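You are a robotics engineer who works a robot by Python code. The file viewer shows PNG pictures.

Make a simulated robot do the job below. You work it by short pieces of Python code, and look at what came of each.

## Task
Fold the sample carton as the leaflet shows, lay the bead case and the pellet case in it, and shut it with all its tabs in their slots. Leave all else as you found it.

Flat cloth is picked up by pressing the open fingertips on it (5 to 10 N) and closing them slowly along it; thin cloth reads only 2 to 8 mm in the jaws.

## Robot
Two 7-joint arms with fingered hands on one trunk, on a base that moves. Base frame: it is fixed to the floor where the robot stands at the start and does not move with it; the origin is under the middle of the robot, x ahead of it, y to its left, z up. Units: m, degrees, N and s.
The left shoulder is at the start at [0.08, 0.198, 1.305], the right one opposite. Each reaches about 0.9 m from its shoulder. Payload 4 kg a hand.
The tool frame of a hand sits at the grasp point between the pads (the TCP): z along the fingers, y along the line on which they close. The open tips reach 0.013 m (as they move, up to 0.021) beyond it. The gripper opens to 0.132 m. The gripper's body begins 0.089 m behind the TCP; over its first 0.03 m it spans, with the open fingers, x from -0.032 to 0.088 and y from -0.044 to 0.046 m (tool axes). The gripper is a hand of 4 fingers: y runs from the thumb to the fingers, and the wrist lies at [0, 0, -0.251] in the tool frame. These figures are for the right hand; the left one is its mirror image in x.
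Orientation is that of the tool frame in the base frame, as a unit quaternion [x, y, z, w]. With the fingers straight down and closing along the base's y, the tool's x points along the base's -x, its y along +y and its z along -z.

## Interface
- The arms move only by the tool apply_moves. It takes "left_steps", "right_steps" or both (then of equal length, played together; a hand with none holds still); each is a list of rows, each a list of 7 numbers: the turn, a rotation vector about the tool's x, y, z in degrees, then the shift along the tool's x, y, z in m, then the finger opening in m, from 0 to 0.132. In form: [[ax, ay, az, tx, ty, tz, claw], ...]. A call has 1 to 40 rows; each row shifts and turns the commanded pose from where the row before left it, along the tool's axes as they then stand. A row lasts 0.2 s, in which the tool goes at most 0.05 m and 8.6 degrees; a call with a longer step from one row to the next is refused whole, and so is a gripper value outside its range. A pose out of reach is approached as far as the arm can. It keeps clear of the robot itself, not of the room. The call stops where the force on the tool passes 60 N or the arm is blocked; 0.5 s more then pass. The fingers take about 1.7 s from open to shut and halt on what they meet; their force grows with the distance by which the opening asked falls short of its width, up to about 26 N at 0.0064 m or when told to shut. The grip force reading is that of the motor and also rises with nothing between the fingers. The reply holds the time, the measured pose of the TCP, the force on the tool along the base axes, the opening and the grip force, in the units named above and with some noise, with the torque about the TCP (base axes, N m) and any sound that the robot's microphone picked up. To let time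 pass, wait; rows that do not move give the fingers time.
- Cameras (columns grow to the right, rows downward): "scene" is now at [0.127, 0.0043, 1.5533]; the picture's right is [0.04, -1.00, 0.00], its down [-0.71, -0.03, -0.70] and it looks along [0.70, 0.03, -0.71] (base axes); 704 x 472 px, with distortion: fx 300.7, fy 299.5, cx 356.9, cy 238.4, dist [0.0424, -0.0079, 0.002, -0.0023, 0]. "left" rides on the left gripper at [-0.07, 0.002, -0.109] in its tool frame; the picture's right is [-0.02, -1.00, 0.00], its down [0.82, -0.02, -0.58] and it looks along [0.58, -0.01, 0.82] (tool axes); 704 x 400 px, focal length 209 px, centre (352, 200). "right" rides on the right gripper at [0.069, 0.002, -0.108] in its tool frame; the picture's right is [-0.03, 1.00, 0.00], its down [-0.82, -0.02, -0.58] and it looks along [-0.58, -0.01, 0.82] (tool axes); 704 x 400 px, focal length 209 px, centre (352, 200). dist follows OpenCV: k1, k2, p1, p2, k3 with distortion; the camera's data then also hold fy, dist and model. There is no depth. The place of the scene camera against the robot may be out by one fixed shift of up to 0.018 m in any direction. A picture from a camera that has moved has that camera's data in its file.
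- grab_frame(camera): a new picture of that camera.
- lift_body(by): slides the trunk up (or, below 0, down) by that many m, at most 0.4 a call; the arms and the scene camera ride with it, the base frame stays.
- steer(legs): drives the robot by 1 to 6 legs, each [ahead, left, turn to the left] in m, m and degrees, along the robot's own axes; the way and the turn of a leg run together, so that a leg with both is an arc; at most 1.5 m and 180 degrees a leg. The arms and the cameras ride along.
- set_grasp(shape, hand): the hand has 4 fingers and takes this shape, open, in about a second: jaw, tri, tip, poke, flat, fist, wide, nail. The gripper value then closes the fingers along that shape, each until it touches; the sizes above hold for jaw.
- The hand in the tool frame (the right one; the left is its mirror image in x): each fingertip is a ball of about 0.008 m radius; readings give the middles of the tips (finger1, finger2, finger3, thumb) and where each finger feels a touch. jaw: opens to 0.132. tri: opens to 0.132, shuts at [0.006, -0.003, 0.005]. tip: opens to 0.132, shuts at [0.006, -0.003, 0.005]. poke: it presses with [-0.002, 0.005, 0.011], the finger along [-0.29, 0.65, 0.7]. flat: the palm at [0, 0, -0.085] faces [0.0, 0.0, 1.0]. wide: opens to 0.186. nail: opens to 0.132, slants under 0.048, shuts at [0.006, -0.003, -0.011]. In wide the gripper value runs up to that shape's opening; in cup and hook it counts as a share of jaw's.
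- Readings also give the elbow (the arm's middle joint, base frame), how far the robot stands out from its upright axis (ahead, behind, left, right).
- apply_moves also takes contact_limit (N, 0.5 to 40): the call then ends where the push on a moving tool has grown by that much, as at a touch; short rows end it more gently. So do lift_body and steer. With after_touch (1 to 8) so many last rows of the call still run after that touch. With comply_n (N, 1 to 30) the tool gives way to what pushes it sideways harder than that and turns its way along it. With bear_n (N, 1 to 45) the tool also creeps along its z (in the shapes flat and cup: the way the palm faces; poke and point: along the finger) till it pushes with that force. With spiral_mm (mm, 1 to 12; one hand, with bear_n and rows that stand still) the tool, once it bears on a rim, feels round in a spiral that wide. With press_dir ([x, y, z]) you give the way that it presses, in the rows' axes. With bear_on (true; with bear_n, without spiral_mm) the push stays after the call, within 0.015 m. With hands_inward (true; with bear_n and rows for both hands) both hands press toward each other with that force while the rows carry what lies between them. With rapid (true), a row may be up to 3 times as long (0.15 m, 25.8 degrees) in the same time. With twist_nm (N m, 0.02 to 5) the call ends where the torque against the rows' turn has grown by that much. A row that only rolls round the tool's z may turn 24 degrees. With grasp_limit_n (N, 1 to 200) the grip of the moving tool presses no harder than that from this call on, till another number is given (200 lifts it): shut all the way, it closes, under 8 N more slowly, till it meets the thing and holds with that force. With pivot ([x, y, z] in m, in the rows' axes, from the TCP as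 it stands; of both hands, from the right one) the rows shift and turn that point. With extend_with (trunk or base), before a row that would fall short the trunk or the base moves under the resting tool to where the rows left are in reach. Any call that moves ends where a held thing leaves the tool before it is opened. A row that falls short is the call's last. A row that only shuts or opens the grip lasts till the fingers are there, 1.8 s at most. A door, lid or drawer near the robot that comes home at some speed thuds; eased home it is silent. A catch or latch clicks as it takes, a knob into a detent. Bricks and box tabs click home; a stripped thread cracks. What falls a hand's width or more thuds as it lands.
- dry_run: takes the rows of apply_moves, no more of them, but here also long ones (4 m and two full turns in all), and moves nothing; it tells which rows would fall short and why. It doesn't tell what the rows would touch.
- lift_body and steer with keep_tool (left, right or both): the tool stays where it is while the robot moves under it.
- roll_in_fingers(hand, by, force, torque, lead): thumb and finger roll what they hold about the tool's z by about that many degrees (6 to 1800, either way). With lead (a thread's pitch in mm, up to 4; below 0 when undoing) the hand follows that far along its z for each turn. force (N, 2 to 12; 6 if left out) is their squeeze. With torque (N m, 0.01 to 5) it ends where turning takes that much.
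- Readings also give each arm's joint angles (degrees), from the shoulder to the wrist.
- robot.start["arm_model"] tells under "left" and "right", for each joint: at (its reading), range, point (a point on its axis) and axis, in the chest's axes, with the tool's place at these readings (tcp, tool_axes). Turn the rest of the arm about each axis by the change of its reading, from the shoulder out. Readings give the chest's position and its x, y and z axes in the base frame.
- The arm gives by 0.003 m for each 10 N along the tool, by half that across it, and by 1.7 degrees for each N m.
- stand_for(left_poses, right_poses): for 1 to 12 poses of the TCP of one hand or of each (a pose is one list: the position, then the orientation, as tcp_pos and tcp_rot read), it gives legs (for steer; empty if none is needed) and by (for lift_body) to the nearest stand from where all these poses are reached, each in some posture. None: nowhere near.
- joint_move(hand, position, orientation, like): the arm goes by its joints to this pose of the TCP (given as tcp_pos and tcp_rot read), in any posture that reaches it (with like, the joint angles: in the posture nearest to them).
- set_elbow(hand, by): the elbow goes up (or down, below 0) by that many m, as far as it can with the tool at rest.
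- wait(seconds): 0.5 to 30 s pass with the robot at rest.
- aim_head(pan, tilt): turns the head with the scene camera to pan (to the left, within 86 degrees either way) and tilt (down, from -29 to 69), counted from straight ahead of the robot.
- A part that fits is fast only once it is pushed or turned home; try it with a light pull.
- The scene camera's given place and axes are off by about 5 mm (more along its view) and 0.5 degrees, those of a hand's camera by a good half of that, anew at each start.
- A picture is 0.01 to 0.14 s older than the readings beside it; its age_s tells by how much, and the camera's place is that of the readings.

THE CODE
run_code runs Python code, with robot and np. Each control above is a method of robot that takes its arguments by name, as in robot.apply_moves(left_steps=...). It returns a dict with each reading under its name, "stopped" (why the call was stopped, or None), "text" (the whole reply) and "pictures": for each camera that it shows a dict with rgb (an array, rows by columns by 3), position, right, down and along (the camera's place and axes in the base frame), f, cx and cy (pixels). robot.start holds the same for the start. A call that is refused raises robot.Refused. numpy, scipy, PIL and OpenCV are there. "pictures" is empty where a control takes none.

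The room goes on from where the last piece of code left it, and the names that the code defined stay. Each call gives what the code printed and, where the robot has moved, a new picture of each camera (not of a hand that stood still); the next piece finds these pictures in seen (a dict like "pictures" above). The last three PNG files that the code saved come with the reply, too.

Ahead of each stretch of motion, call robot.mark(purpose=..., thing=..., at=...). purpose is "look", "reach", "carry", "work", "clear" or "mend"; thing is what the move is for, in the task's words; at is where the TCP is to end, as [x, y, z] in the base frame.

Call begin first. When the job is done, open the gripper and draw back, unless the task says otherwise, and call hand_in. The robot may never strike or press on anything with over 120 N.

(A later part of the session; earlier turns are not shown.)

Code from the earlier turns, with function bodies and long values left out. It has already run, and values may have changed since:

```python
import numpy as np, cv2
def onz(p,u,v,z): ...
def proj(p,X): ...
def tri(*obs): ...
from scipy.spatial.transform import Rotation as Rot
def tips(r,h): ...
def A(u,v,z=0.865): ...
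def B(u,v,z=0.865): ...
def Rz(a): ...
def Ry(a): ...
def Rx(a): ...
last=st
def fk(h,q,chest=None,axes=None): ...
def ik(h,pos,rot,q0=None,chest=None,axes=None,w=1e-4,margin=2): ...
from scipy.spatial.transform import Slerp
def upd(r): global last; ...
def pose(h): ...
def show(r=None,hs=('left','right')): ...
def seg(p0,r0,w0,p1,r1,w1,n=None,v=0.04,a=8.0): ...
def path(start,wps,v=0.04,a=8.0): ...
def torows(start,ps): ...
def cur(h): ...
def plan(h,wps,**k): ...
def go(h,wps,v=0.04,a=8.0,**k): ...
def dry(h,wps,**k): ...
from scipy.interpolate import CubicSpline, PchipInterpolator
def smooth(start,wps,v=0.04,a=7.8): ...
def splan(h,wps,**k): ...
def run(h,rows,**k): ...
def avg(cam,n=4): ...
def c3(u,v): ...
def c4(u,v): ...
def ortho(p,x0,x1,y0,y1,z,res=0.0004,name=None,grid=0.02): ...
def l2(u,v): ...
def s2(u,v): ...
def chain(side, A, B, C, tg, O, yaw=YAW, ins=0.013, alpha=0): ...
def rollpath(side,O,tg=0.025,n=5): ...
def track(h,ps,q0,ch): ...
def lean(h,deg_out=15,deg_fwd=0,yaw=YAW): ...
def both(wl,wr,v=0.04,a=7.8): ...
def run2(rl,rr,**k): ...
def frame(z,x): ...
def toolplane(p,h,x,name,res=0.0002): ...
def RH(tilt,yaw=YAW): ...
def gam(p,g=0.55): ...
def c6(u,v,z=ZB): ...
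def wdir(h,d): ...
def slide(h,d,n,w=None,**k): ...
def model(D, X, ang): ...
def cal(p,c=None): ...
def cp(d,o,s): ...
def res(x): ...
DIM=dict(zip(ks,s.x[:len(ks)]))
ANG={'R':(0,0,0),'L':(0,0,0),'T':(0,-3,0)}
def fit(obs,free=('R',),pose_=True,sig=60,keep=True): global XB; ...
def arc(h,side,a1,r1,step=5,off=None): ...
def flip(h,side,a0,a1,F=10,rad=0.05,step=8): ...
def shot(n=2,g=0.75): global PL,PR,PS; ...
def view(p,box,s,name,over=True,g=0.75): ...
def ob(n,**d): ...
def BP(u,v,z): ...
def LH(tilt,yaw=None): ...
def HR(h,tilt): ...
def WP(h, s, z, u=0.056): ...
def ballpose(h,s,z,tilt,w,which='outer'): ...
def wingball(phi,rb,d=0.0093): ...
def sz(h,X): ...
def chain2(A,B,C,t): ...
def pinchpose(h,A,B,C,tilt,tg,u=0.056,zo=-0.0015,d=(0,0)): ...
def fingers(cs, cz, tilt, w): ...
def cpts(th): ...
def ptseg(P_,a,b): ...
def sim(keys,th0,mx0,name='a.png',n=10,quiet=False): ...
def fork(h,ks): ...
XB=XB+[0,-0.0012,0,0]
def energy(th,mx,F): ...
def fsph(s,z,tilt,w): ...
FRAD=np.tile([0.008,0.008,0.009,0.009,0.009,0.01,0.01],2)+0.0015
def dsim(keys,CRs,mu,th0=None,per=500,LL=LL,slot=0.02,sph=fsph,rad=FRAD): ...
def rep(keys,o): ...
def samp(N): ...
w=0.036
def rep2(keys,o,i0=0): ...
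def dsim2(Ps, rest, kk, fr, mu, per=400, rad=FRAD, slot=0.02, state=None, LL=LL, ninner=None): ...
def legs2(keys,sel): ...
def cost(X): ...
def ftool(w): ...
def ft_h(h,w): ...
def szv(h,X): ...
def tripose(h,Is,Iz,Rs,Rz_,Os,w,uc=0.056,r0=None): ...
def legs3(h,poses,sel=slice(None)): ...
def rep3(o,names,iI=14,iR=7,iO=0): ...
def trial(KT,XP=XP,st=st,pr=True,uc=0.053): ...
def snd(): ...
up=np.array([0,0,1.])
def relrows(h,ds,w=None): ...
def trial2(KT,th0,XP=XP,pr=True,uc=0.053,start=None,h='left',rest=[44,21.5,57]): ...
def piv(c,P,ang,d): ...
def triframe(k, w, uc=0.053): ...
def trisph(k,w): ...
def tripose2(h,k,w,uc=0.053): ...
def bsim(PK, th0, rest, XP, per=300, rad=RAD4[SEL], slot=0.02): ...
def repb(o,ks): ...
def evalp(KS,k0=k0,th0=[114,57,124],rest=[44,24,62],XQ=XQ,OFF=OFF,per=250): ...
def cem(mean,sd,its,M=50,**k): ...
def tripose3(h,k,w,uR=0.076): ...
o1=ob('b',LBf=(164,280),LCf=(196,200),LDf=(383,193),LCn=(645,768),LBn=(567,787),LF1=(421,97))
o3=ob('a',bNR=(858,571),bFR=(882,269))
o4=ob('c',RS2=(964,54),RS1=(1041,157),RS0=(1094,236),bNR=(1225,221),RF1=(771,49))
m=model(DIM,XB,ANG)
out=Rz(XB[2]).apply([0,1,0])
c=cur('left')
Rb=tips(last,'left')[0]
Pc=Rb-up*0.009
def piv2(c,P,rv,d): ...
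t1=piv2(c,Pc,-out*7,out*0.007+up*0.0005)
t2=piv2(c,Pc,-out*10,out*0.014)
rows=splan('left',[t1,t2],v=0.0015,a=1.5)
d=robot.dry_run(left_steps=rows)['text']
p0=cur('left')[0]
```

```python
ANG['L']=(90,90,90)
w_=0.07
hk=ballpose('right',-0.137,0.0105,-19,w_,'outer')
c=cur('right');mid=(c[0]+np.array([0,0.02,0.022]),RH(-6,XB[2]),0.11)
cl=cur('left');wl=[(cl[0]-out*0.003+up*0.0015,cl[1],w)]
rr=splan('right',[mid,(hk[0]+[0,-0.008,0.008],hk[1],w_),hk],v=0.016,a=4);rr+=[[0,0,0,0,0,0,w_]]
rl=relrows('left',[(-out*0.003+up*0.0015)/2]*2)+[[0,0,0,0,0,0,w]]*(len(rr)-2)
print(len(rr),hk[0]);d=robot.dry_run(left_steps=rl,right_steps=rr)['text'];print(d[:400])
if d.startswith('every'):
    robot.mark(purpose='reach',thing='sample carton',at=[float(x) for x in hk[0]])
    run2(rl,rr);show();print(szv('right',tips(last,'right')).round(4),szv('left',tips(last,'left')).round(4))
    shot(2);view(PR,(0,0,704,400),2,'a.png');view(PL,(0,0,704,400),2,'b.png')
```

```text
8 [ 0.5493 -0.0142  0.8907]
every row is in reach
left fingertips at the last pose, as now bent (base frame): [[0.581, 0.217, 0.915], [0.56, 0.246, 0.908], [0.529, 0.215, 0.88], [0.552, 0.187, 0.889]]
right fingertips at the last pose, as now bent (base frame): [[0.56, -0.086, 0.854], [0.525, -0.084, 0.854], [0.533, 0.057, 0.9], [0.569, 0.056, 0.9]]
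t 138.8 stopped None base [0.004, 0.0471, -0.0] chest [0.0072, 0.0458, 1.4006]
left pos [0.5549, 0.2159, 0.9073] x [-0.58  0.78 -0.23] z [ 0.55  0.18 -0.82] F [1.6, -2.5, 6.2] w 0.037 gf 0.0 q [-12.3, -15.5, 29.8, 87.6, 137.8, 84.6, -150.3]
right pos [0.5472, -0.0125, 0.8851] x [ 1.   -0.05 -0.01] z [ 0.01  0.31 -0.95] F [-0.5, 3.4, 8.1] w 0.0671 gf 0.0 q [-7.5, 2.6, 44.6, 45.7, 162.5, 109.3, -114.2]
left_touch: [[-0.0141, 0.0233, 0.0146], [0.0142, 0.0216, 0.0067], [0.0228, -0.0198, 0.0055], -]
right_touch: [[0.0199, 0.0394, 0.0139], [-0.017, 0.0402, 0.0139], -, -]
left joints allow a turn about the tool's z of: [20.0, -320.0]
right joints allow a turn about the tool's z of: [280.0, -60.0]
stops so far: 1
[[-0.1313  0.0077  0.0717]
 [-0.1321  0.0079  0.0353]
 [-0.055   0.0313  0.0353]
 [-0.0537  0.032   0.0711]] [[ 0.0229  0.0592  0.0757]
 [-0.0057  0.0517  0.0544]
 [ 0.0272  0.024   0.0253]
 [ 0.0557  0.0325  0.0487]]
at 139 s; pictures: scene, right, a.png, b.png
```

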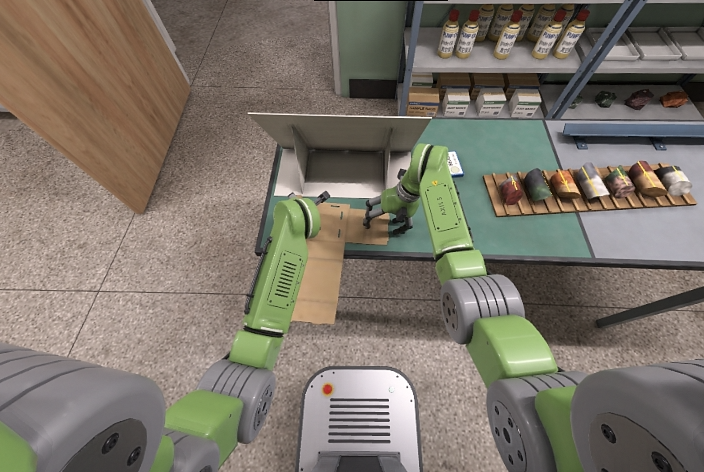

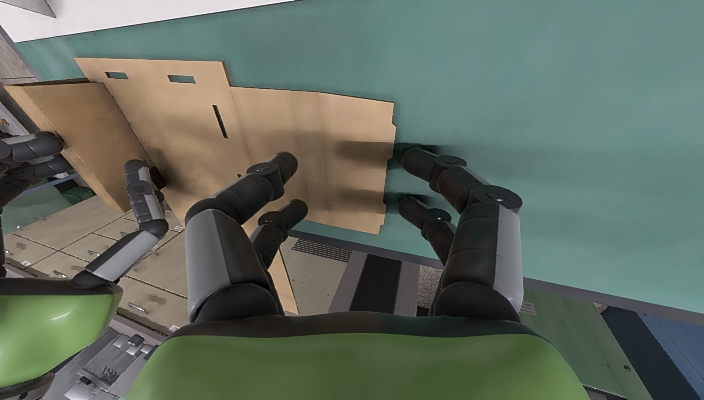

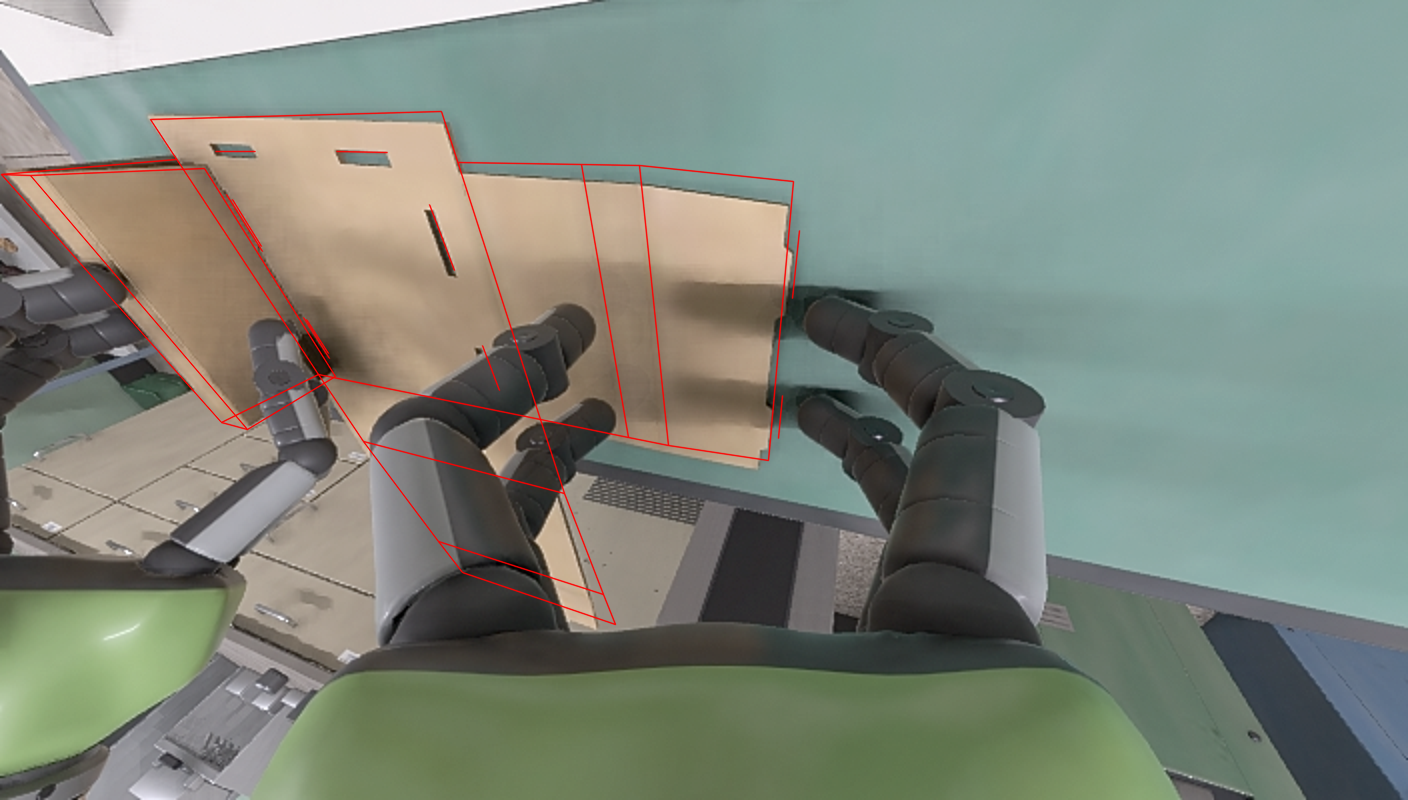

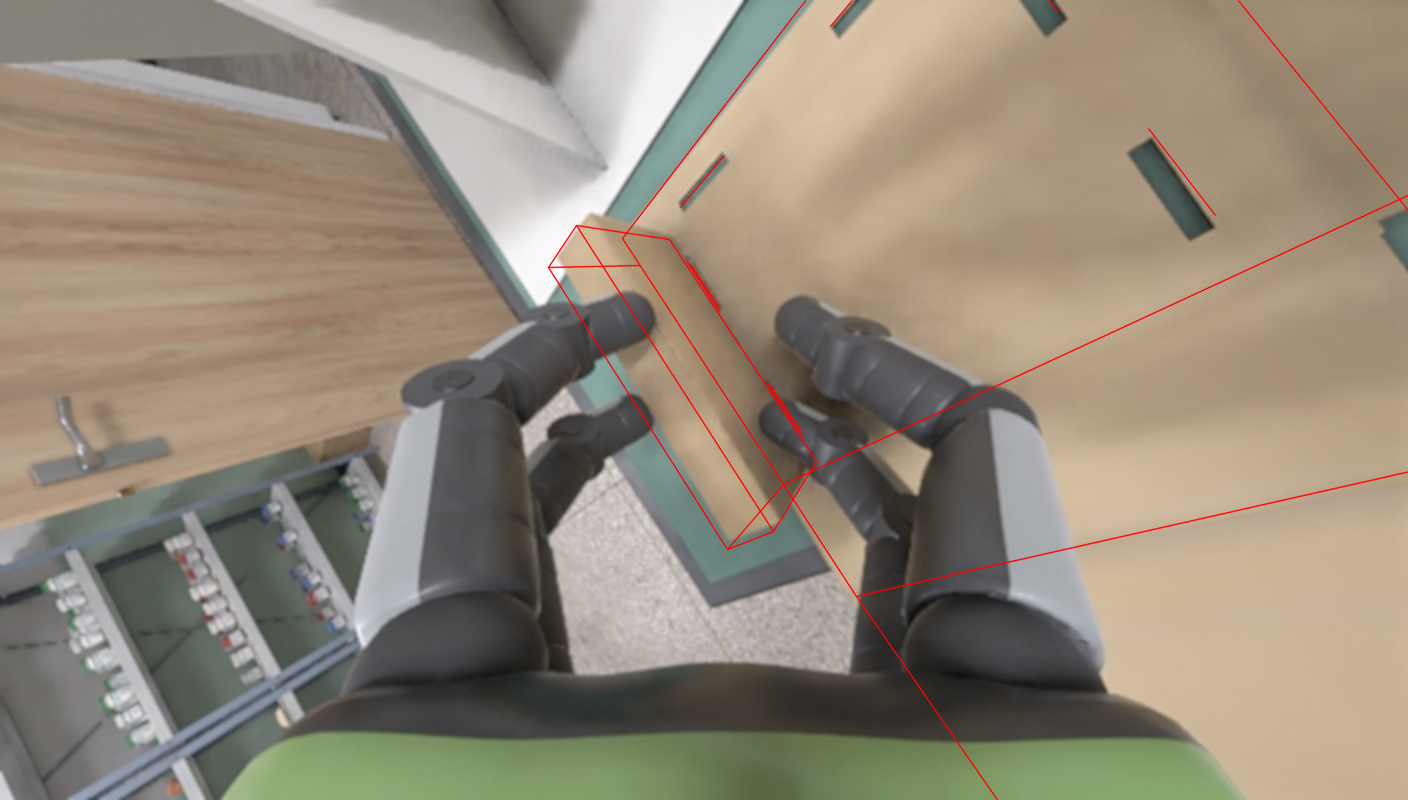

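```python
o=ob('a',bFL=(150,115),bFR=(445,126),RAf=(462,172),RDf=(789,207),RDn=(757,468),RS3=(428,210),RS2=(452,275),LF0=(214,150),LF1=(255,152),RF1=(339,157),RF0=(389,160))
fit([o],free=());U=Rz(XB[2]).apply([1,0,0]);out=Rz(XB[2]).apply([0,1,0])
PE=WP('left',0,-0.001)
c=cur('left');t1=piv2(c,PE,-U*7,np.zeros(3))
rl=splan('left',[t1],v=0.002,a=1.5);rr=relrows('right',[up*0.003,up*0.002-out*0.002])+[[0,0,0,0,0,0,w_]]*(len(rl)-2)
d=robot.dry_run(left_steps=rl,right_steps=rr)['text'];print(len(rl),d[:100])
if d.startswith('every'):
    robot.mark(purpose='work',thing='sample carton',at=[float(x) for x in t1[0]])
    run2(rl,rr);show();snd();print(szv('right',tips(last,'right')).round(4),szv('left',tips(last,'left')).round(4))
    shot(2);view(PR,(0,0,704,400),2,'a.png')
```

```text
pose [ 0.4959  0.0908 -4.9657  0.8622] {} rms 0.64
5 every row is in reach
left fingertips at the last pose, as now bent (base frame): [[0.582, 0.225, 0.
t 140.3 stopped None base [0.004, 0.047, -0.0] chest [0.0071, 0.0456, 1.4007]
left pos [0.5529, 0.2203, 0.9081] x [-0.58  0.75 -0.31] z [ 0.54  0.08 -0.84] F [-0.1, -2.1, 5.1] w 0.0358 gf 0.0 q [-7.1, -16.3, 30.4, 89.2, 147.0, 84.4, -154.4]
right pos [0.5477, -0.0173, 0.8883] x [ 1.   -0.05 -0.01] z [ 0.01  0.3  -0.95] F [-0.4, -0.7, 5.5] w 0.0722 gf 0.0 q [-7.3, 2.2, 45.4, 46.0, 161.7, 110.4, -114.7]
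left_touch: [[-0.0135, 0.0232, 0.0141], -, -, -]
right_touch: [[0.0204, 0.0491, 0.0141], [-0.0147, 0.0481, 0.0147], -, -]
left joints allow a turn about the tool's z of: [20.0, -320.0]
right joints allow a turn about the tool's z of: [290.0, -50.0]
stops so far: 1
[]
[[-0.1463  0.007   0.0798]
 [-0.1459  0.0089  0.044 ]
 [-0.0623  0.0342  0.0413]
 [-0.06    0.0349  0.077 ]] [[ 0.0187  0.0588  0.0728]
 [-0.0068  0.0475  0.0502]
 [ 0.0288  0.0248  0.0227]
 [ 0.0552  0.0368  0.0465]]
at 140 s; pictures: scene, right, left, a.png
```

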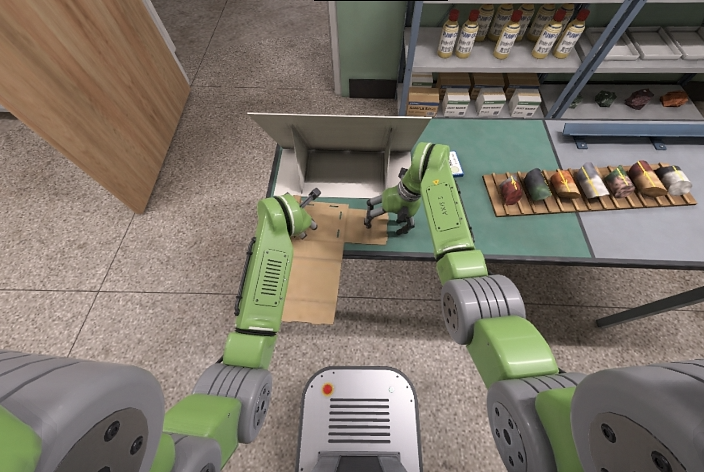

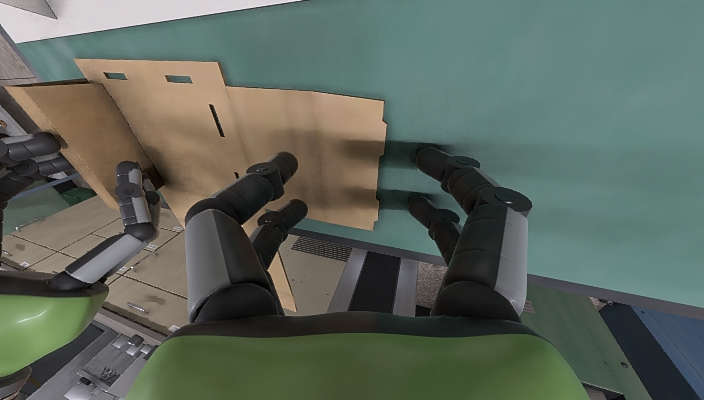

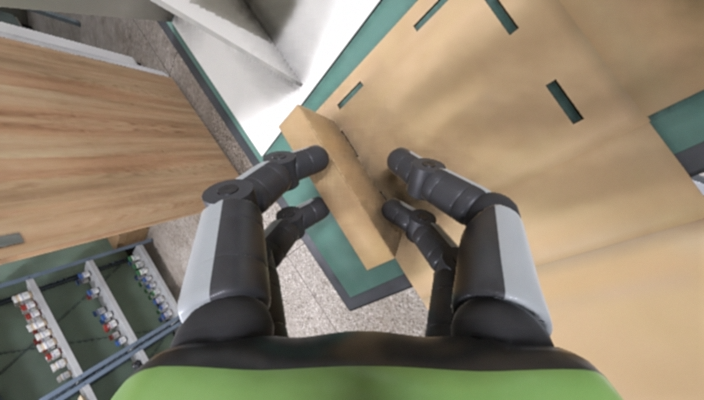

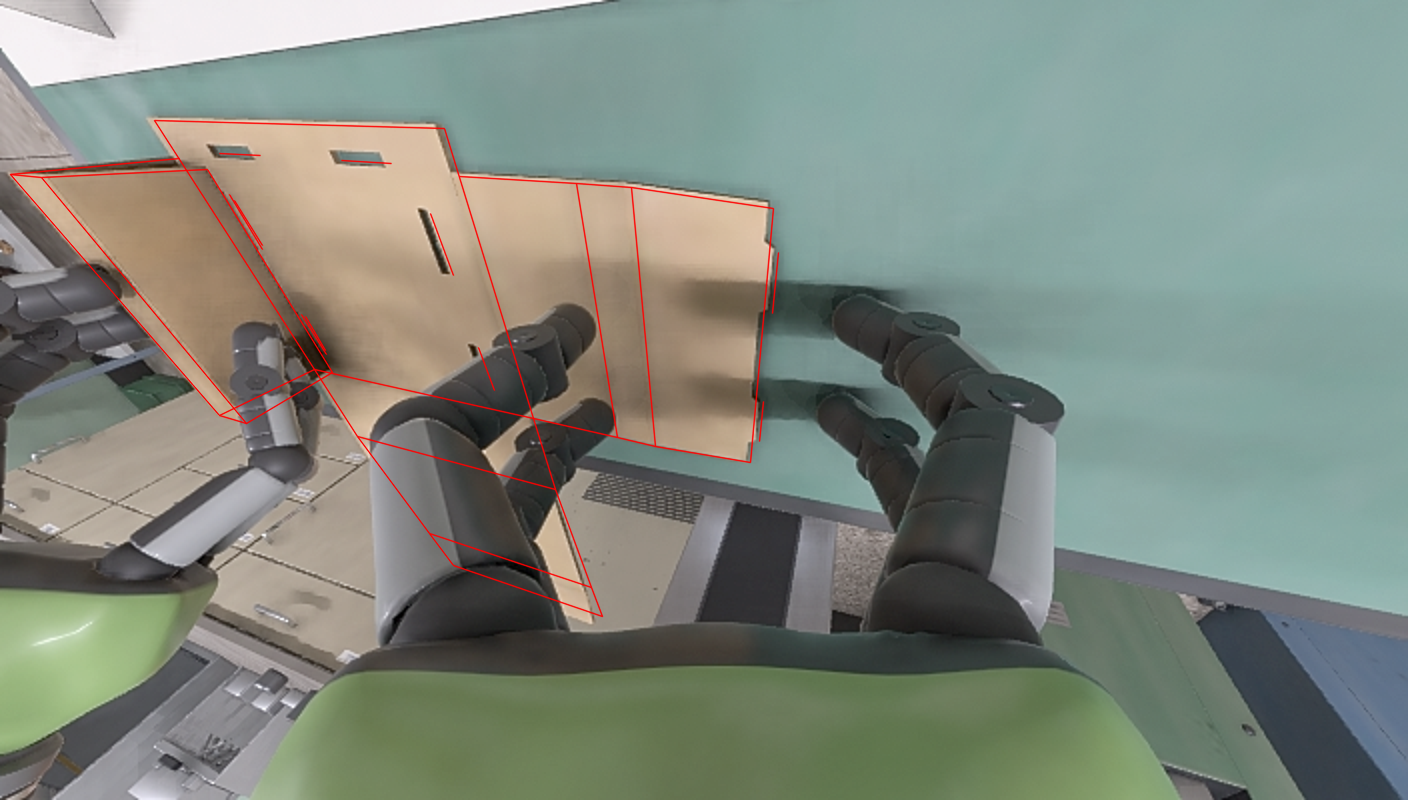

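```python
o=ob('a',bFL=(150,118),bFR=(438,125),RAf=(453,172),RDf=(769,203),RDn=(749,461),RS3=(423,210),RS2=(445,272),LF0=(210,151),LF1=(251,153),RF1=(334,157),RF0=(383,160),LCf=(40,174),LBf=(10,172))
fit([o],free=('L',));U=Rz(XB[2]).apply([1,0,0]);out=Rz(XB[2]).apply([0,1,0])
def clr(h,ps,box=(-0.001,0.024,0.051),hw=None):
    r=[]
    for p,R_,w in ps:
        q=szv(hw or h,p+R_.apply(ft_h(h,w)));d=np.sqrt(np.maximum(np.maximum(box[0]-q[:,0],q[:,0]-box[1]),0)**2+np.maximum(q[:,1]-box[2],0)**2+np.maximum(np.maximum(-q[:,2],q[:,2]-0.1126),0)**2)-np.tile(FRAD[:7],4)+0.0015
        r.append((round(d.min()*1e3,1),int(d.argmin())))
    return r
c=cur('left');mid=Slerp([0,1],Rot.concatenate([c[1],LH(0)]))
def mp(s,z,r,w,u=0.054): return (WP('left',s,z,u)-r.apply([0,0,0.005]),r,w)
wl=[mp(0.020,0.050,mid(0.2),0.044,0.05),mp(0.012,0.046,mid(0.62),0.05),mp(0.010,0.030,mid(0.9),0.044),mp(0.010,0.0135,LH(0),0.034)]
ps=smooth(c,wl,v=0.008,a=7);print(clr('left',ps));rows=torows(c,ps);print(len(rows),robot.dry_run(left_steps=rows)['text'][:200])
```

```text
pose [ 0.4972  0.0929 -4.8718  0.8622] {'L': array([94.1, 85.2, 90. ])} rms 0.78
[(np.float64(0.6), 14), (np.float64(2.0), 14), (np.float64(3.0), 14), (np.float64(2.6), 7), (np.float64(4.9), 7), (np.float64(6.4), 14), (np.float64(6.4), 14), (np.float64(6.2), 14), (np.float64(4.5), 14), (np.float64(3.0), 14)]
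10 every row is in reach
left fingertips at the last pose, as now bent (base frame): [[0.584, 0.26, 0.872], [0.548, 0.264, 0.873], [0.544, 0.213, 0.873], [0.581, 0.21, 0.873]]
at 140 s; pictures: scene
```

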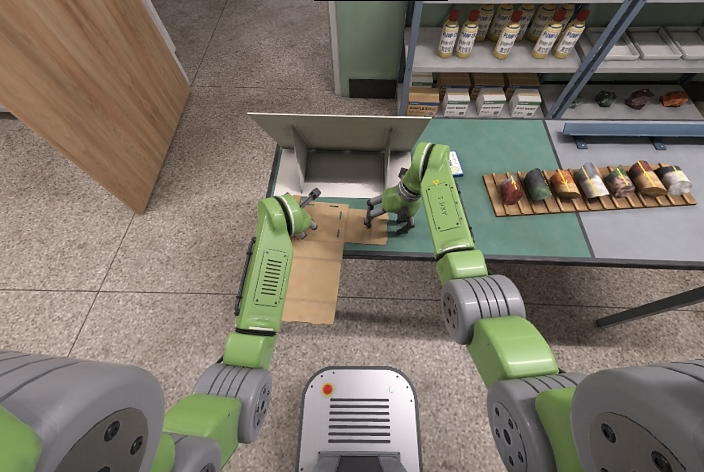

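```python
robot.mark(purpose='reach',thing='sample carton',at=[float(x) for x in wl[-1][0]])
wl1=[(p+up*0.003,r,w__) for p,r,w__ in wl[:2]]
rl=splan('left',wl1,v=0.008,a=7);rr=relrows('right',[up*0.003,up*0.002])+[[0,0,0,0,0,0,w_]]*(len(rl)-2)
run2(rl,rr);snd();print(last['stopped'],szv('left',tips(last,'left')).round(4))
if not last['stopped']:
    run('left',splan('left',wl[2:],v=0.009,a=7));print(szv('left',tips(last,'left')).round(4))
    run('left',[[0,0,0,0,0,0,0.0]],grasp_limit_n=8);show();snd();print(szv('left',tips(last,'left')).round(4))
shot(2);view(PR,(0,0,704,400),2,'a.png')
```

```text
[]
None [[-0.0172  0.0535  0.0802]
 [-0.0264  0.0477  0.0458]
 [ 0.0366  0.0385  0.03  ]
 [ 0.0461  0.0446  0.0649]]
[[-0.0149  0.0143  0.0722]
 [-0.0155  0.014   0.0367]
 [ 0.0353  0.0137  0.0372]
 [ 0.0345  0.0129  0.0739]]
t 144.9 stopped None base [0.004, 0.0471, -0.0] chest [0.0089, 0.045, 1.4009]
left pos [0.5639, 0.2367, 0.8803] x [-1.    0.08  0.  ] z [-0.    0.01 -1.  ] F [-0.7, 0.3, -0.8] w 0.0186 gf 8.0 q [-1.1, 11.7, 27.8, 57.9, 138.6, 120.2, -134.7]
right pos [0.5461, -0.0181, 0.8919] x [ 1.   -0.05 -0.01] z [ 0.    0.31 -0.95] F [0.4, 0.2, 0.2] w 0.0698 gf 0.0 q [-7.1, 1.4, 46.2, 46.6, 161.5, 111.3, -115.1]
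left_mean force: [-0.03, 0.16, -0.11]
left_touch: [[-0.0174, 0.0112, 0.0053], [0.0181, 0.0101, 0.0053], [0.0178, -0.0118, 0.004], [-0.0192, -0.012, 0.0047]]
right_mean force: [-0.14, -0.11, 0.08]
left joints allow a turn about the tool's z of: [40.0, -310.0]
stops so far: 1
[]
[[-0.0072  0.0144  0.0726]
 [-0.0067  0.0135  0.0362]
 [ 0.0274  0.0132  0.0362]
 [ 0.0257  0.0143  0.0725]]
at 145 s; pictures: scene, left, a.png
```

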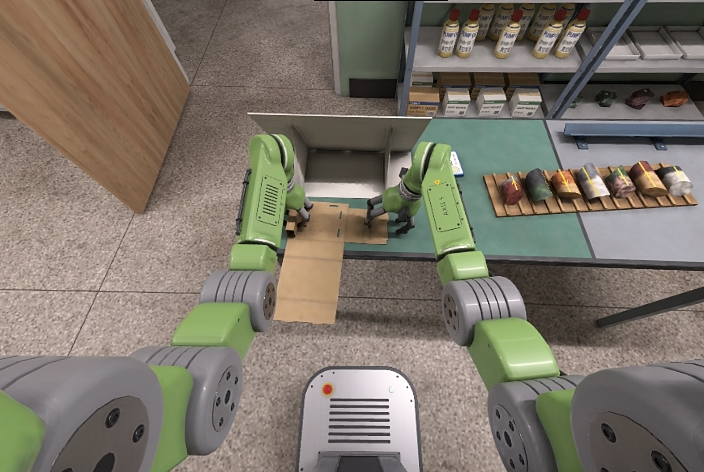

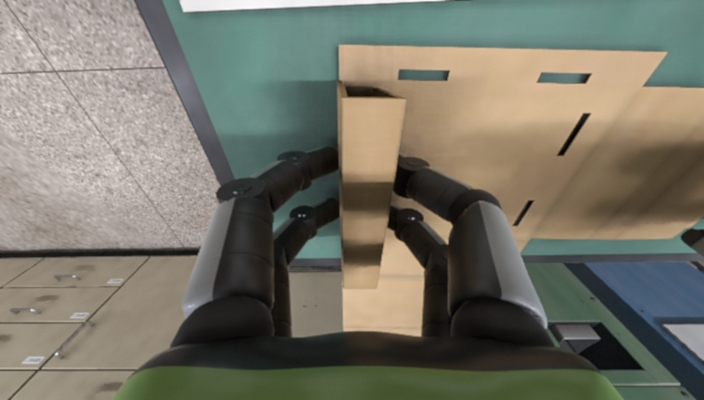

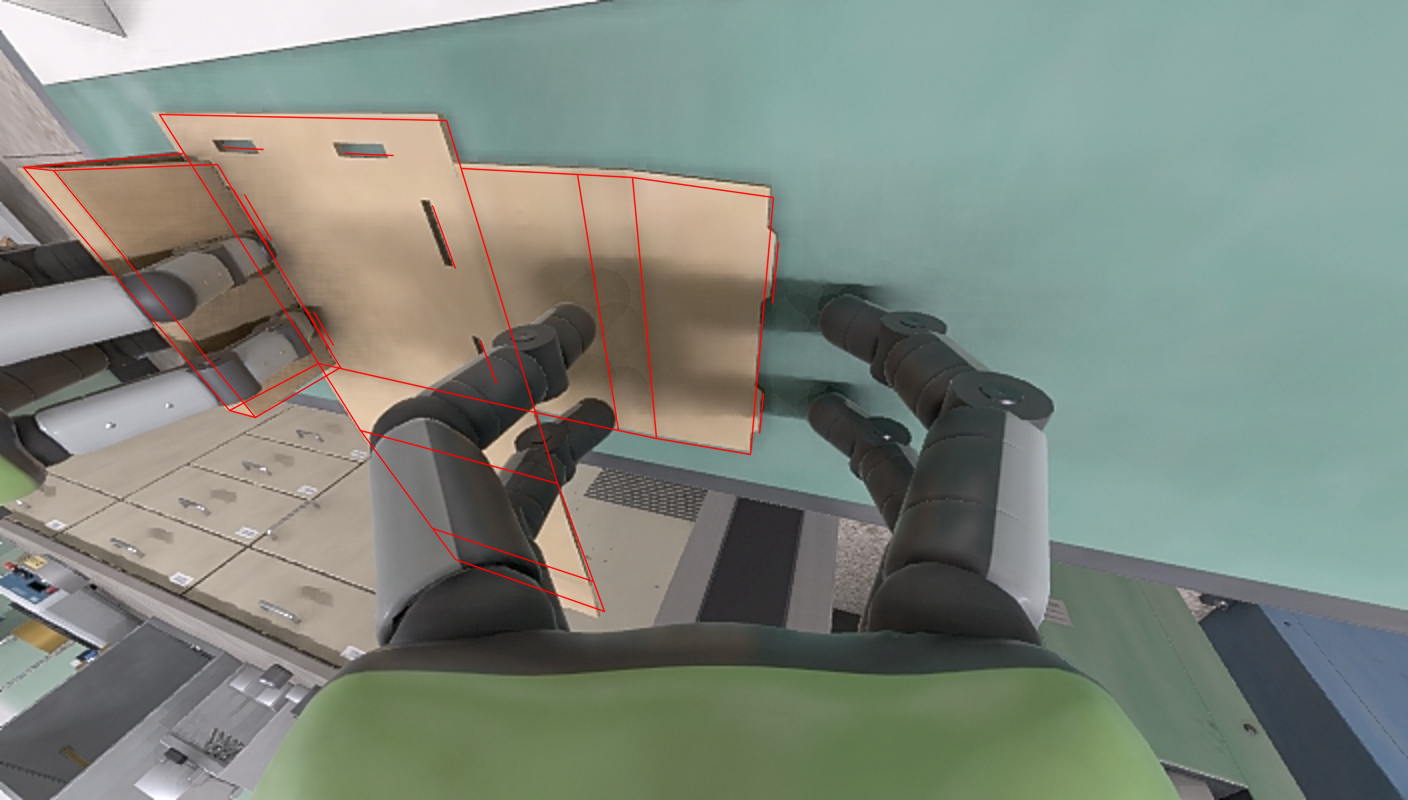

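```python
w0=w
def piv2(c,P,rv,d,w_=None): q=Rot.from_rotvec(np.radians(rv));return (P+q.apply(c[0]-P)+d,q*c[1],c[2] if w_ is None else w_)
PE=WP('left',0,-0.001);c=cur('left');cL0=c;t1=piv2(c,PE,-U*6.5,up*0.0005)
robot.mark(purpose='work',thing='sample carton',at=[float(x) for x in t1[0]])
run('left',splan('left',[t1],v=0.004,a=2.2));show();snd()
shot(2);view(PR,(0,0,704,400),2,'a.png')
```

```text
t 146.0 stopped None base [0.004, 0.0471, -0.0] chest [0.0092, 0.0451, 1.4009]
left pos [0.5631, 0.2378, 0.8822] x [-1.    0.08  0.  ] z [-0.01 -0.11 -0.99] F [-0.4, 0.4, 0.1] w 0.0182 gf 8.1 q [2.7, 12.3, 27.6, 57.4, 144.9, 121.3, -138.3]
right pos [0.5463, -0.018, 0.8918] x [ 1.   -0.05 -0.01] z [ 0.    0.31 -0.95] F [0.1, -0.6, -0.1] w 0.0698 gf 0.0 q [-7.1, 1.4, 46.2, 46.6, 161.6, 111.3, -115.1]
left_touch: [[-0.0176, 0.0111, 0.005], [0.0169, 0.0104, 0.0054], [0.0187, -0.0114, 0.0039], [-0.0188, -0.0122, 0.0054]]
left joints allow a turn about the tool's z of: [30.0, -310.0]
stops so far: 1
[]
at 146 s; pictures: scene, left, a.png
```

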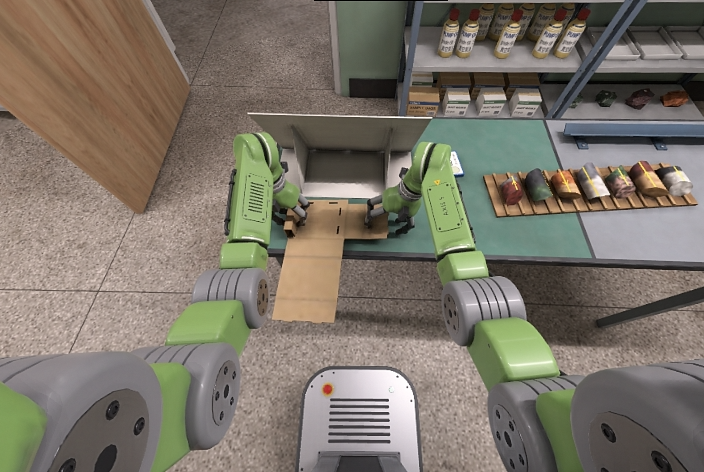

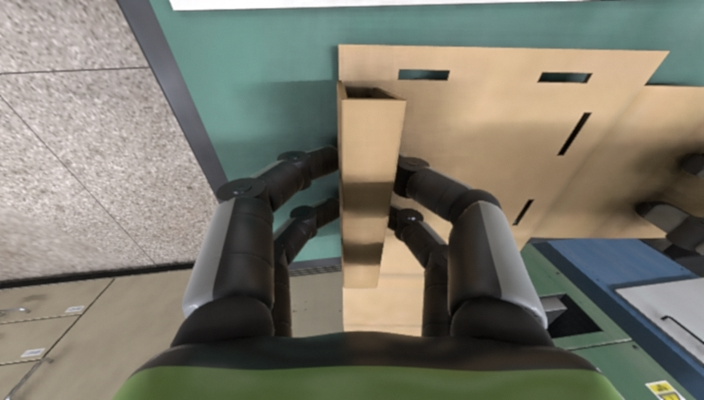

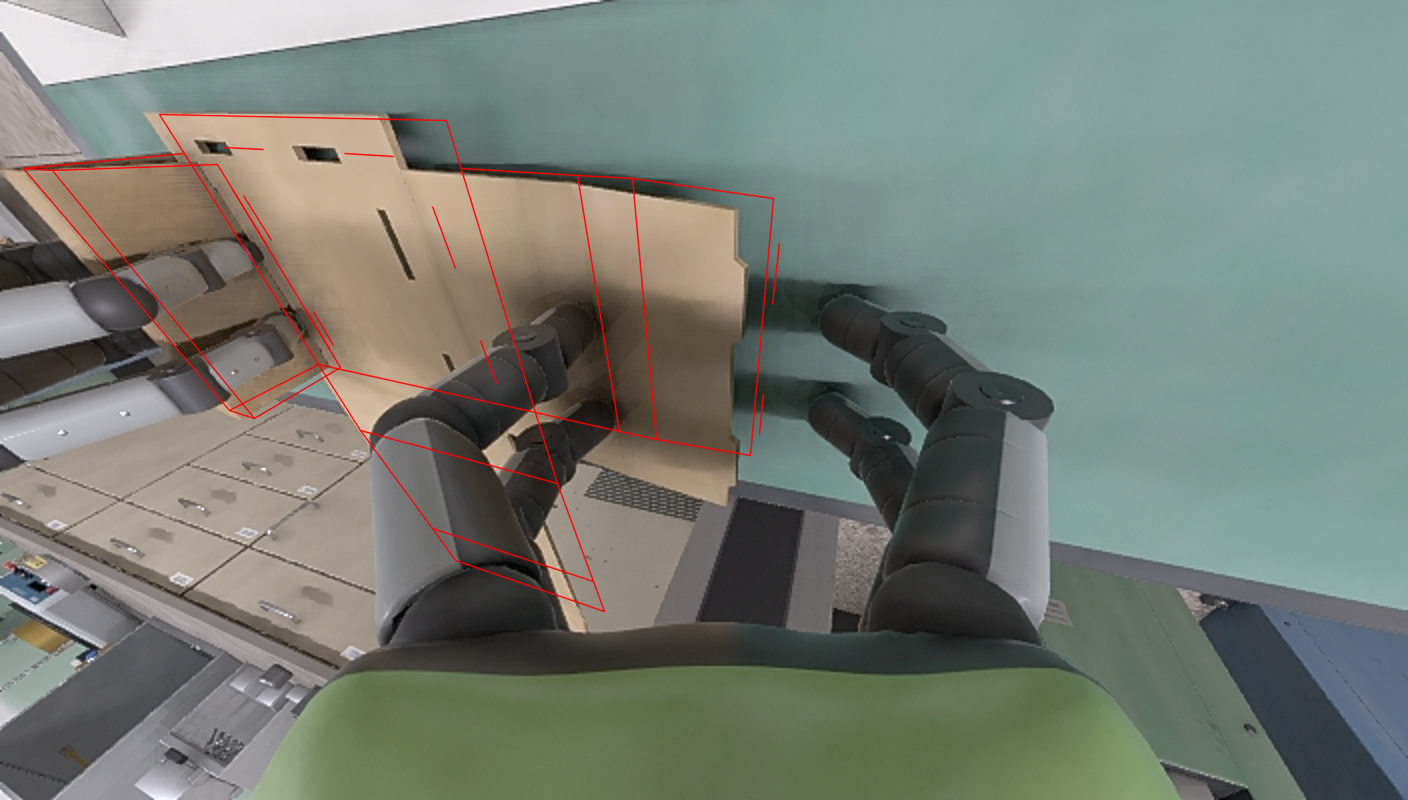

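```python
def fsph2(s,z,tilt,w):   # (s,z): outer ball
    t=np.radians(tilt);hw=w/2+0.008;F=fingers(s+hw*np.cos(t),z-hw*np.sin(t),tilt,w);f=F[0]
    return np.array([f[0]+(f[1]-f[0])*x for x in np.linspace(0,1,8)]+[f[1]+(f[2]-f[1])*x for x in np.linspace(0.1,0.6,6)]+[F[1][0]])
RD2=np.r_[np.full(14,0.0088),0.0088]
HK=[(-0.112,0.011,-19,0.07),(-0.108,0.022,-19,0.07),(*wingball(24,0.108),-19,0.062),(*wingball(36,0.104),-18,0.05),(*wingball(48,0.100),-16,0.04),(*wingball(58,0.097),-13,0.03)]
XF=np.array([[0.08,0.08,0.08,f,f,f,mu] for f in(0.02,0.05) for mu in(0.2,0.4)])
lg=[(lambda s,a=np.array(k0_),b=np.array(k1_):fsph2(*(a*(1-s)+b*s))) for k0_,k1_ in zip(HK,HK[1:])]
o=dsim2(lg,[0,0,0],XF[:,:3],XF[:,3:6],XF[:,6],rad=RD2,state=(np.tile(np.radians([13,0,0.]),(4,1)),np.zeros((4,3))))
for k,d in zip(HK[1:],o): print(np.round(k,3),d['th'].round(0).tolist(),'t',(d['t'][:,0]*1e3).round(0),'F',d['F'].sum(1).round(1)[[0,3]].tolist())
print(szv('right',tips(last,'right')).round(4))
```

```text
[ -0.108   0.022 -19.      0.07 ] [[16.0, 4.0, 1.0], [16.0, 5.0, 1.0], [19.0, 1.0, 0.0], [19.0, 1.0, 0.0]] t [40. 40. 40. 40.] F [[0.4, 0.3], [0.9, 0.4]]
[ -0.102   0.035 -19.      0.062] [[21.0, 7.0, 1.0], [22.0, 7.0, 1.0], [25.0, 1.0, 0.0], [25.0, 1.0, 0.0]] t [38. 38. 39. 39.] F [[0.3, 0.3], [0.3, 0.7]]
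[ -0.09    0.054 -18.      0.05 ] [[28.0, 11.0, 4.0], [28.0, 12.0, 4.0], [33.0, 6.0, 0.0], [33.0, 6.0, 0.0]] t [35. 35. 35. 35.] F [[0.3, 0.5], [0.6, 0.6]]
[ -0.074   0.068 -16.      0.04 ] [[39.0, 15.0, 4.0], [38.0, 15.0, 4.0], [43.0, 8.0, 1.0], [44.0, 7.0, 0.0]] t [31. 31. 31. 31.] F [[0.7, 0.4], [1.2, 0.4]]
[ -0.059   0.077 -13.      0.03 ] [[47.0, 19.0, 5.0], [46.0, 20.0, 6.0], [52.0, 10.0, 1.0], [52.0, 10.0, 0.0]] t [28. 28. 28. 28.] F [[0.9, 0.3], [1.4, 0.2]]
[[-0.1457  0.0118  0.0769]
 [-0.1463  0.0125  0.0409]
 [-0.0654  0.038   0.0388]
 [-0.0632  0.0385  0.0746]]
at 146 s; pictures: none, as the robot has not moved
```

```python
def shifted(d,f):
    global XB
    X0=XB.copy();XB=XB.copy();XB[:2]-=out[:2]*d
    try: return f()
    finally: XB=X0
cL=cur('left');cR=cur('right');PE=WP('left',0,-0.001)
psl=[];psr=[]
r0=cR[1]
for d in(0.012,0.024,0.034): psl.append((cL[0]-out*d,cL[1],0.0));psr.append(cR)
HKk=np.array([(-0.112,0.012,-18,0.07),(-0.108,0.022,-18,0.07),(*wingball(24,0.108),-18,0.062),(*wingball(36,0.104),-17,0.05),(*wingball(48,0.100),-15,0.04),(*wingball(58,0.097),-12,0.034)])
hkf=PchipInterpolator(np.arange(6),HKk)
for lam,a,dz,d in[(0.4,3,0.0,0.034),(0.8,6,0.001,0.034),(1.1,7.5,0.004,0.034),(1.4,7.5,0.007,0.034),(1.8,7.5,0.007,0.036),(2.3,7.5,0.007,0.041),(2.8,7.5,0.007,0.048),(3.3,7.5,0.007,0.056),(3.8,7.5,0.007,0.064),(4.3,7.5,0.007,0.072),(4.7,7.5,0.007,0.078),(5,7.5,0.007,0.081)]:
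    psl.append(piv2(cL,PE,U*a,-out*d-up*dz,0.0));k=hkf(lam);psr.append(shifted(d,lambda:ballpose('right',*k,'outer')))
rl,rr=torows(cL,psl),torows(cR,psr);print(np.round(rr,3));print(robot.dry_run(left_steps=rl,right_steps=rr)['text'][:300])
```

```text
[[ 0.     0.     0.     0.     0.     0.     0.07 ]
 [ 0.     0.     0.     0.     0.     0.     0.07 ]
 [ 0.     0.     0.     0.     0.     0.     0.07 ]
 [ 0.067  1.246  1.541 -0.002 -0.002 -0.003  0.07 ]
 [ 0.     0.     0.     0.    -0.003 -0.003  0.07 ]
 [ 0.     0.     0.    -0.    -0.002 -0.003  0.07 ]
 [ 0.     0.     0.    -0.    -0.002 -0.003  0.068]
 [ 0.     0.     0.     0.     0.    -0.005  0.064]
 [-0.132  0.     0.    -0.     0.001 -0.008  0.059]
 [-0.593  0.     0.     0.     0.    -0.009  0.052]
 [-0.751  0.     0.    -0.     0.001 -0.008  0.047]
 [-1.051  0.    -0.     0.     0.    -0.006  0.042]
 [-1.253  0.     0.    -0.     0.001 -0.005  0.038]
 [-1.208  0.    -0.    -0.     0.    -0.003  0.035]
 [-1.011  0.    -0.     0.    -0.001 -0.001  0.034]]
every row is in reach
left fingertips at the last pose, as now bent (base frame): [[0.576, 0.169, 0.868], [0.54, 0.172, 0.868], [0.537, 0.138, 0.867], [0.574, 0.136, 0.867]]
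right fingertips at the last pose, as now bent (base frame): [[0.557, -0.071, 0.935], [0.521, -0.068, 0.934], [0.529, 0.015, 0
at 146 s; pictures: scene
```

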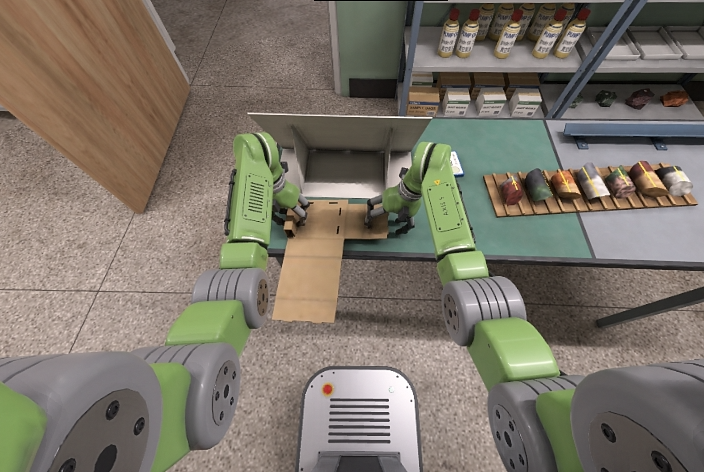

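```python
robot.mark(purpose='work',thing='sample carton',at=[float(x) for x in psr[-1][0]])
run2(rl[:8],rr[:8]);show();snd();print(szv('left',tips(last,'left')).round(4))
XB[:2]-=out[:2]*0.036
shot(2);view(PR,(0,0,704,400),2,'a.png')
```

```text
t 148.7 stopped None base [0.004, 0.0471, -0.0] chest [0.0073, 0.0462, 1.4002]
left pos [0.561, 0.1999, 0.8786] x [-1.    0.08 -0.01] z [ 0.01  0.02 -1.  ] F [-2.1, 4.1, 10.6] w 0.0191 gf 8.3 q [-5.9, 11.6, 27.5, 58.2, 138.1, 119.7, -129.8]
right pos [0.5441, -0.0149, 0.9112] x [ 1.   -0.09  0.01] z [ 0.03  0.31 -0.95] F [-0.8, 0.4, -0.8] w 0.0648 gf 0.1 q [-7.5, -1.3, 49.2, 49.6, 160.1, 113.7, -113.4]
left_touch: [[-0.0173, 0.0114, 0.0046], [0.018, 0.0119, 0.0045], [0.0177, -0.0101, 0.0047], [-0.0178, -0.0099, 0.0038]]
right_touch: [[0.0191, 0.0412, -0.0082], -, -, -]
left joints allow a turn about the tool's z of: [40.0, -300.0]
right joints allow a turn about the tool's z of: [290.0, -60.0]
stops so far: 1
[]
[[0.0289 0.0122 0.0719]
 [0.0291 0.0123 0.0368]
 [0.0621 0.0127 0.0367]
 [0.0619 0.0123 0.0737]]
at 149 s; pictures: scene, right, left, a.png
```

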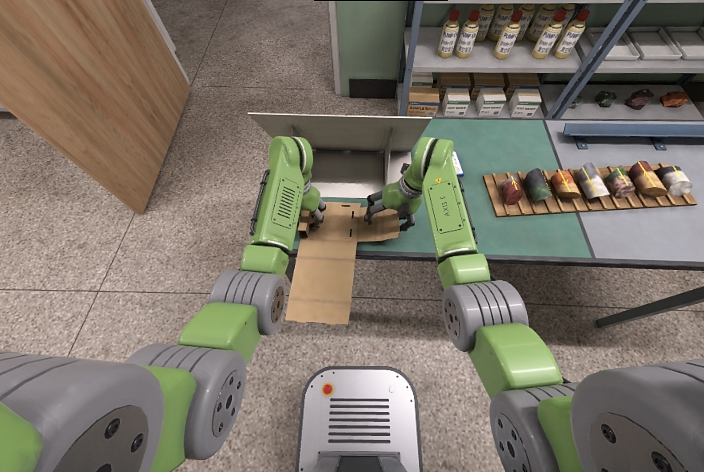

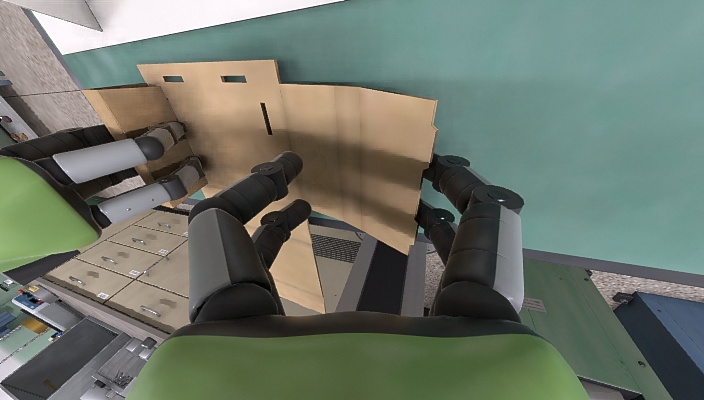

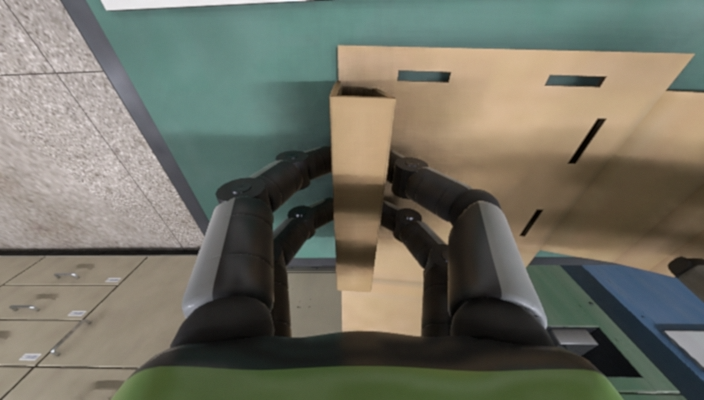

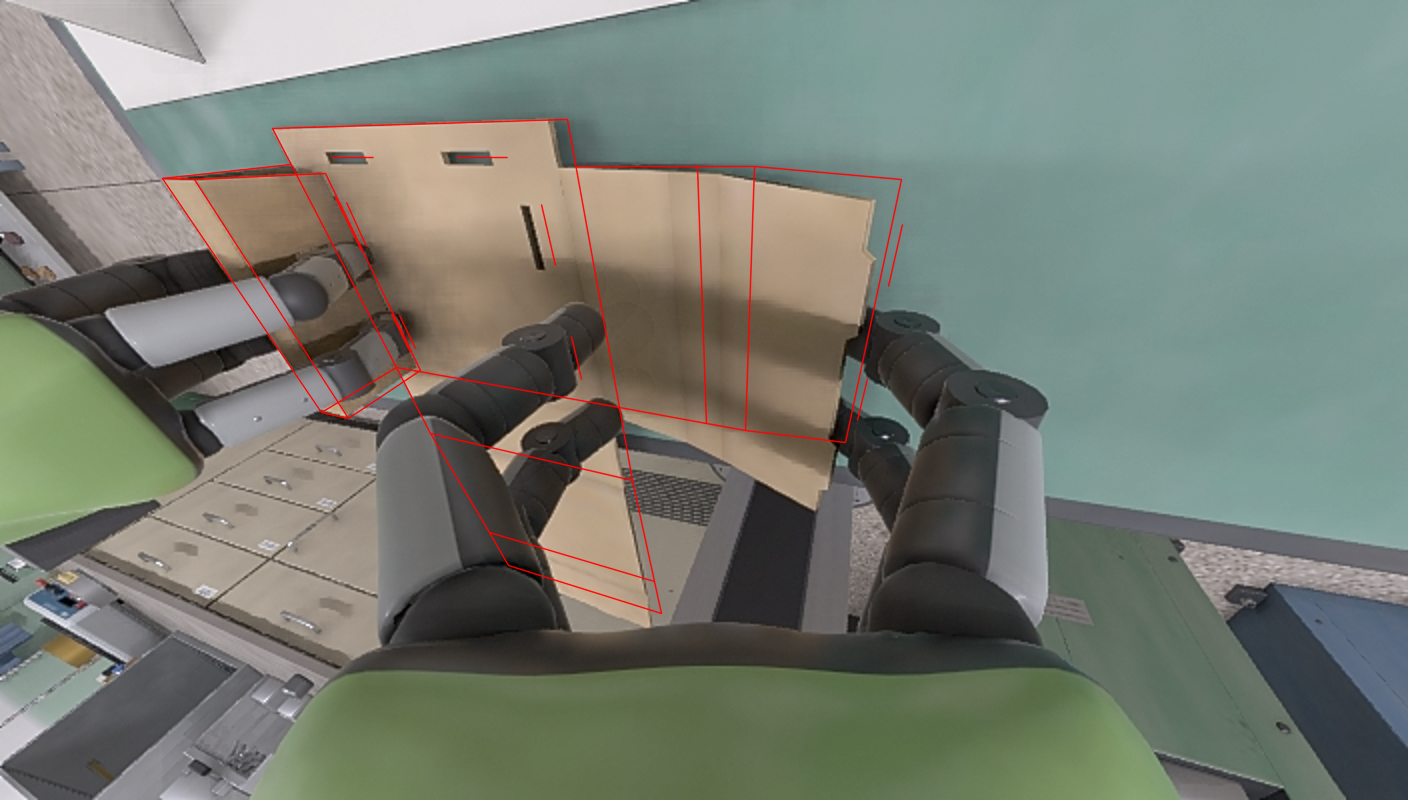

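```python
psl2=[]
for i,(a,d) in enumerate([(8.5,0.041),(9.5,0.048),(10,0.056),(10,0.064),(10,0.072),(10,0.078),(10,0.081)]): psl2.append(piv2(cL,PE,U*a,-out*d-up*0.006,0.0))
rl2=torows(psl[7],psl2)
robot.mark(purpose='work',thing='sample carton',at=[float(x) for x in psr[-1][0]])
run2(rl2,rr[8:],grasp_limit_n=14);show();snd()
XB[:2]-=out[:2]*0.045;print(szv('left',tips(last,'left')).round(4),szv('right',tips(last,'right')).round(4))
shot(2);view(PR,(0,0,704,400),2,'a.png',over=False);view(PS,(240,170,440,290),6,'b.png',over=False);view(PL,(0,0,704,400),2,'c.png',over=False)
```

```text
t 150.6 stopped None base [0.004, 0.0471, -0.0] chest [0.0085, 0.045, 1.399]
left pos [0.5575, 0.1562, 0.878] x [-1.    0.08 -0.  ] z [ 0.01  0.06 -1.  ] F [0.3, 3.6, 9.3] w 0.0186 gf 13.7 q [-12.6, 13.1, 26.5, 57.1, 135.5, 119.6, -123.2]
right pos [0.5434, -0.0286, 0.948] x [ 1.   -0.09  0.01] z [ 0.03  0.21 -0.98] F [0.2, -1.2, -0.3] w 0.034 gf 0.1 q [-9.0, -2.8, 56.3, 49.5, 148.8, 123.2, -116.4]
left_touch: [[-0.018, 0.0114, 0.0051], [0.0186, 0.0111, 0.006], [0.0176, -0.0113, 0.0039], [-0.0184, -0.0115, 0.0049]]
right_touch: [-, [-0.0179, 0.0219, 0.0038], -, -]
left joints allow a turn about the tool's z of: [50.0, -290.0]
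right joints allow a turn about the tool's z of: [290.0, -60.0]
stops so far: 1
[]
[[-0.0085  0.0124  0.0721]
 [-0.0079  0.0125  0.0376]
 [ 0.0247  0.0114  0.037 ]
 [ 0.024   0.0108  0.0734]] [[-0.0633  0.0737  0.0743]
 [-0.063   0.0739  0.0391]
 [-0.0111  0.0864  0.0382]
 [-0.0103  0.0856  0.0746]]
at 151 s; pictures: scene, right, left, a.png, b.png, c.png
```

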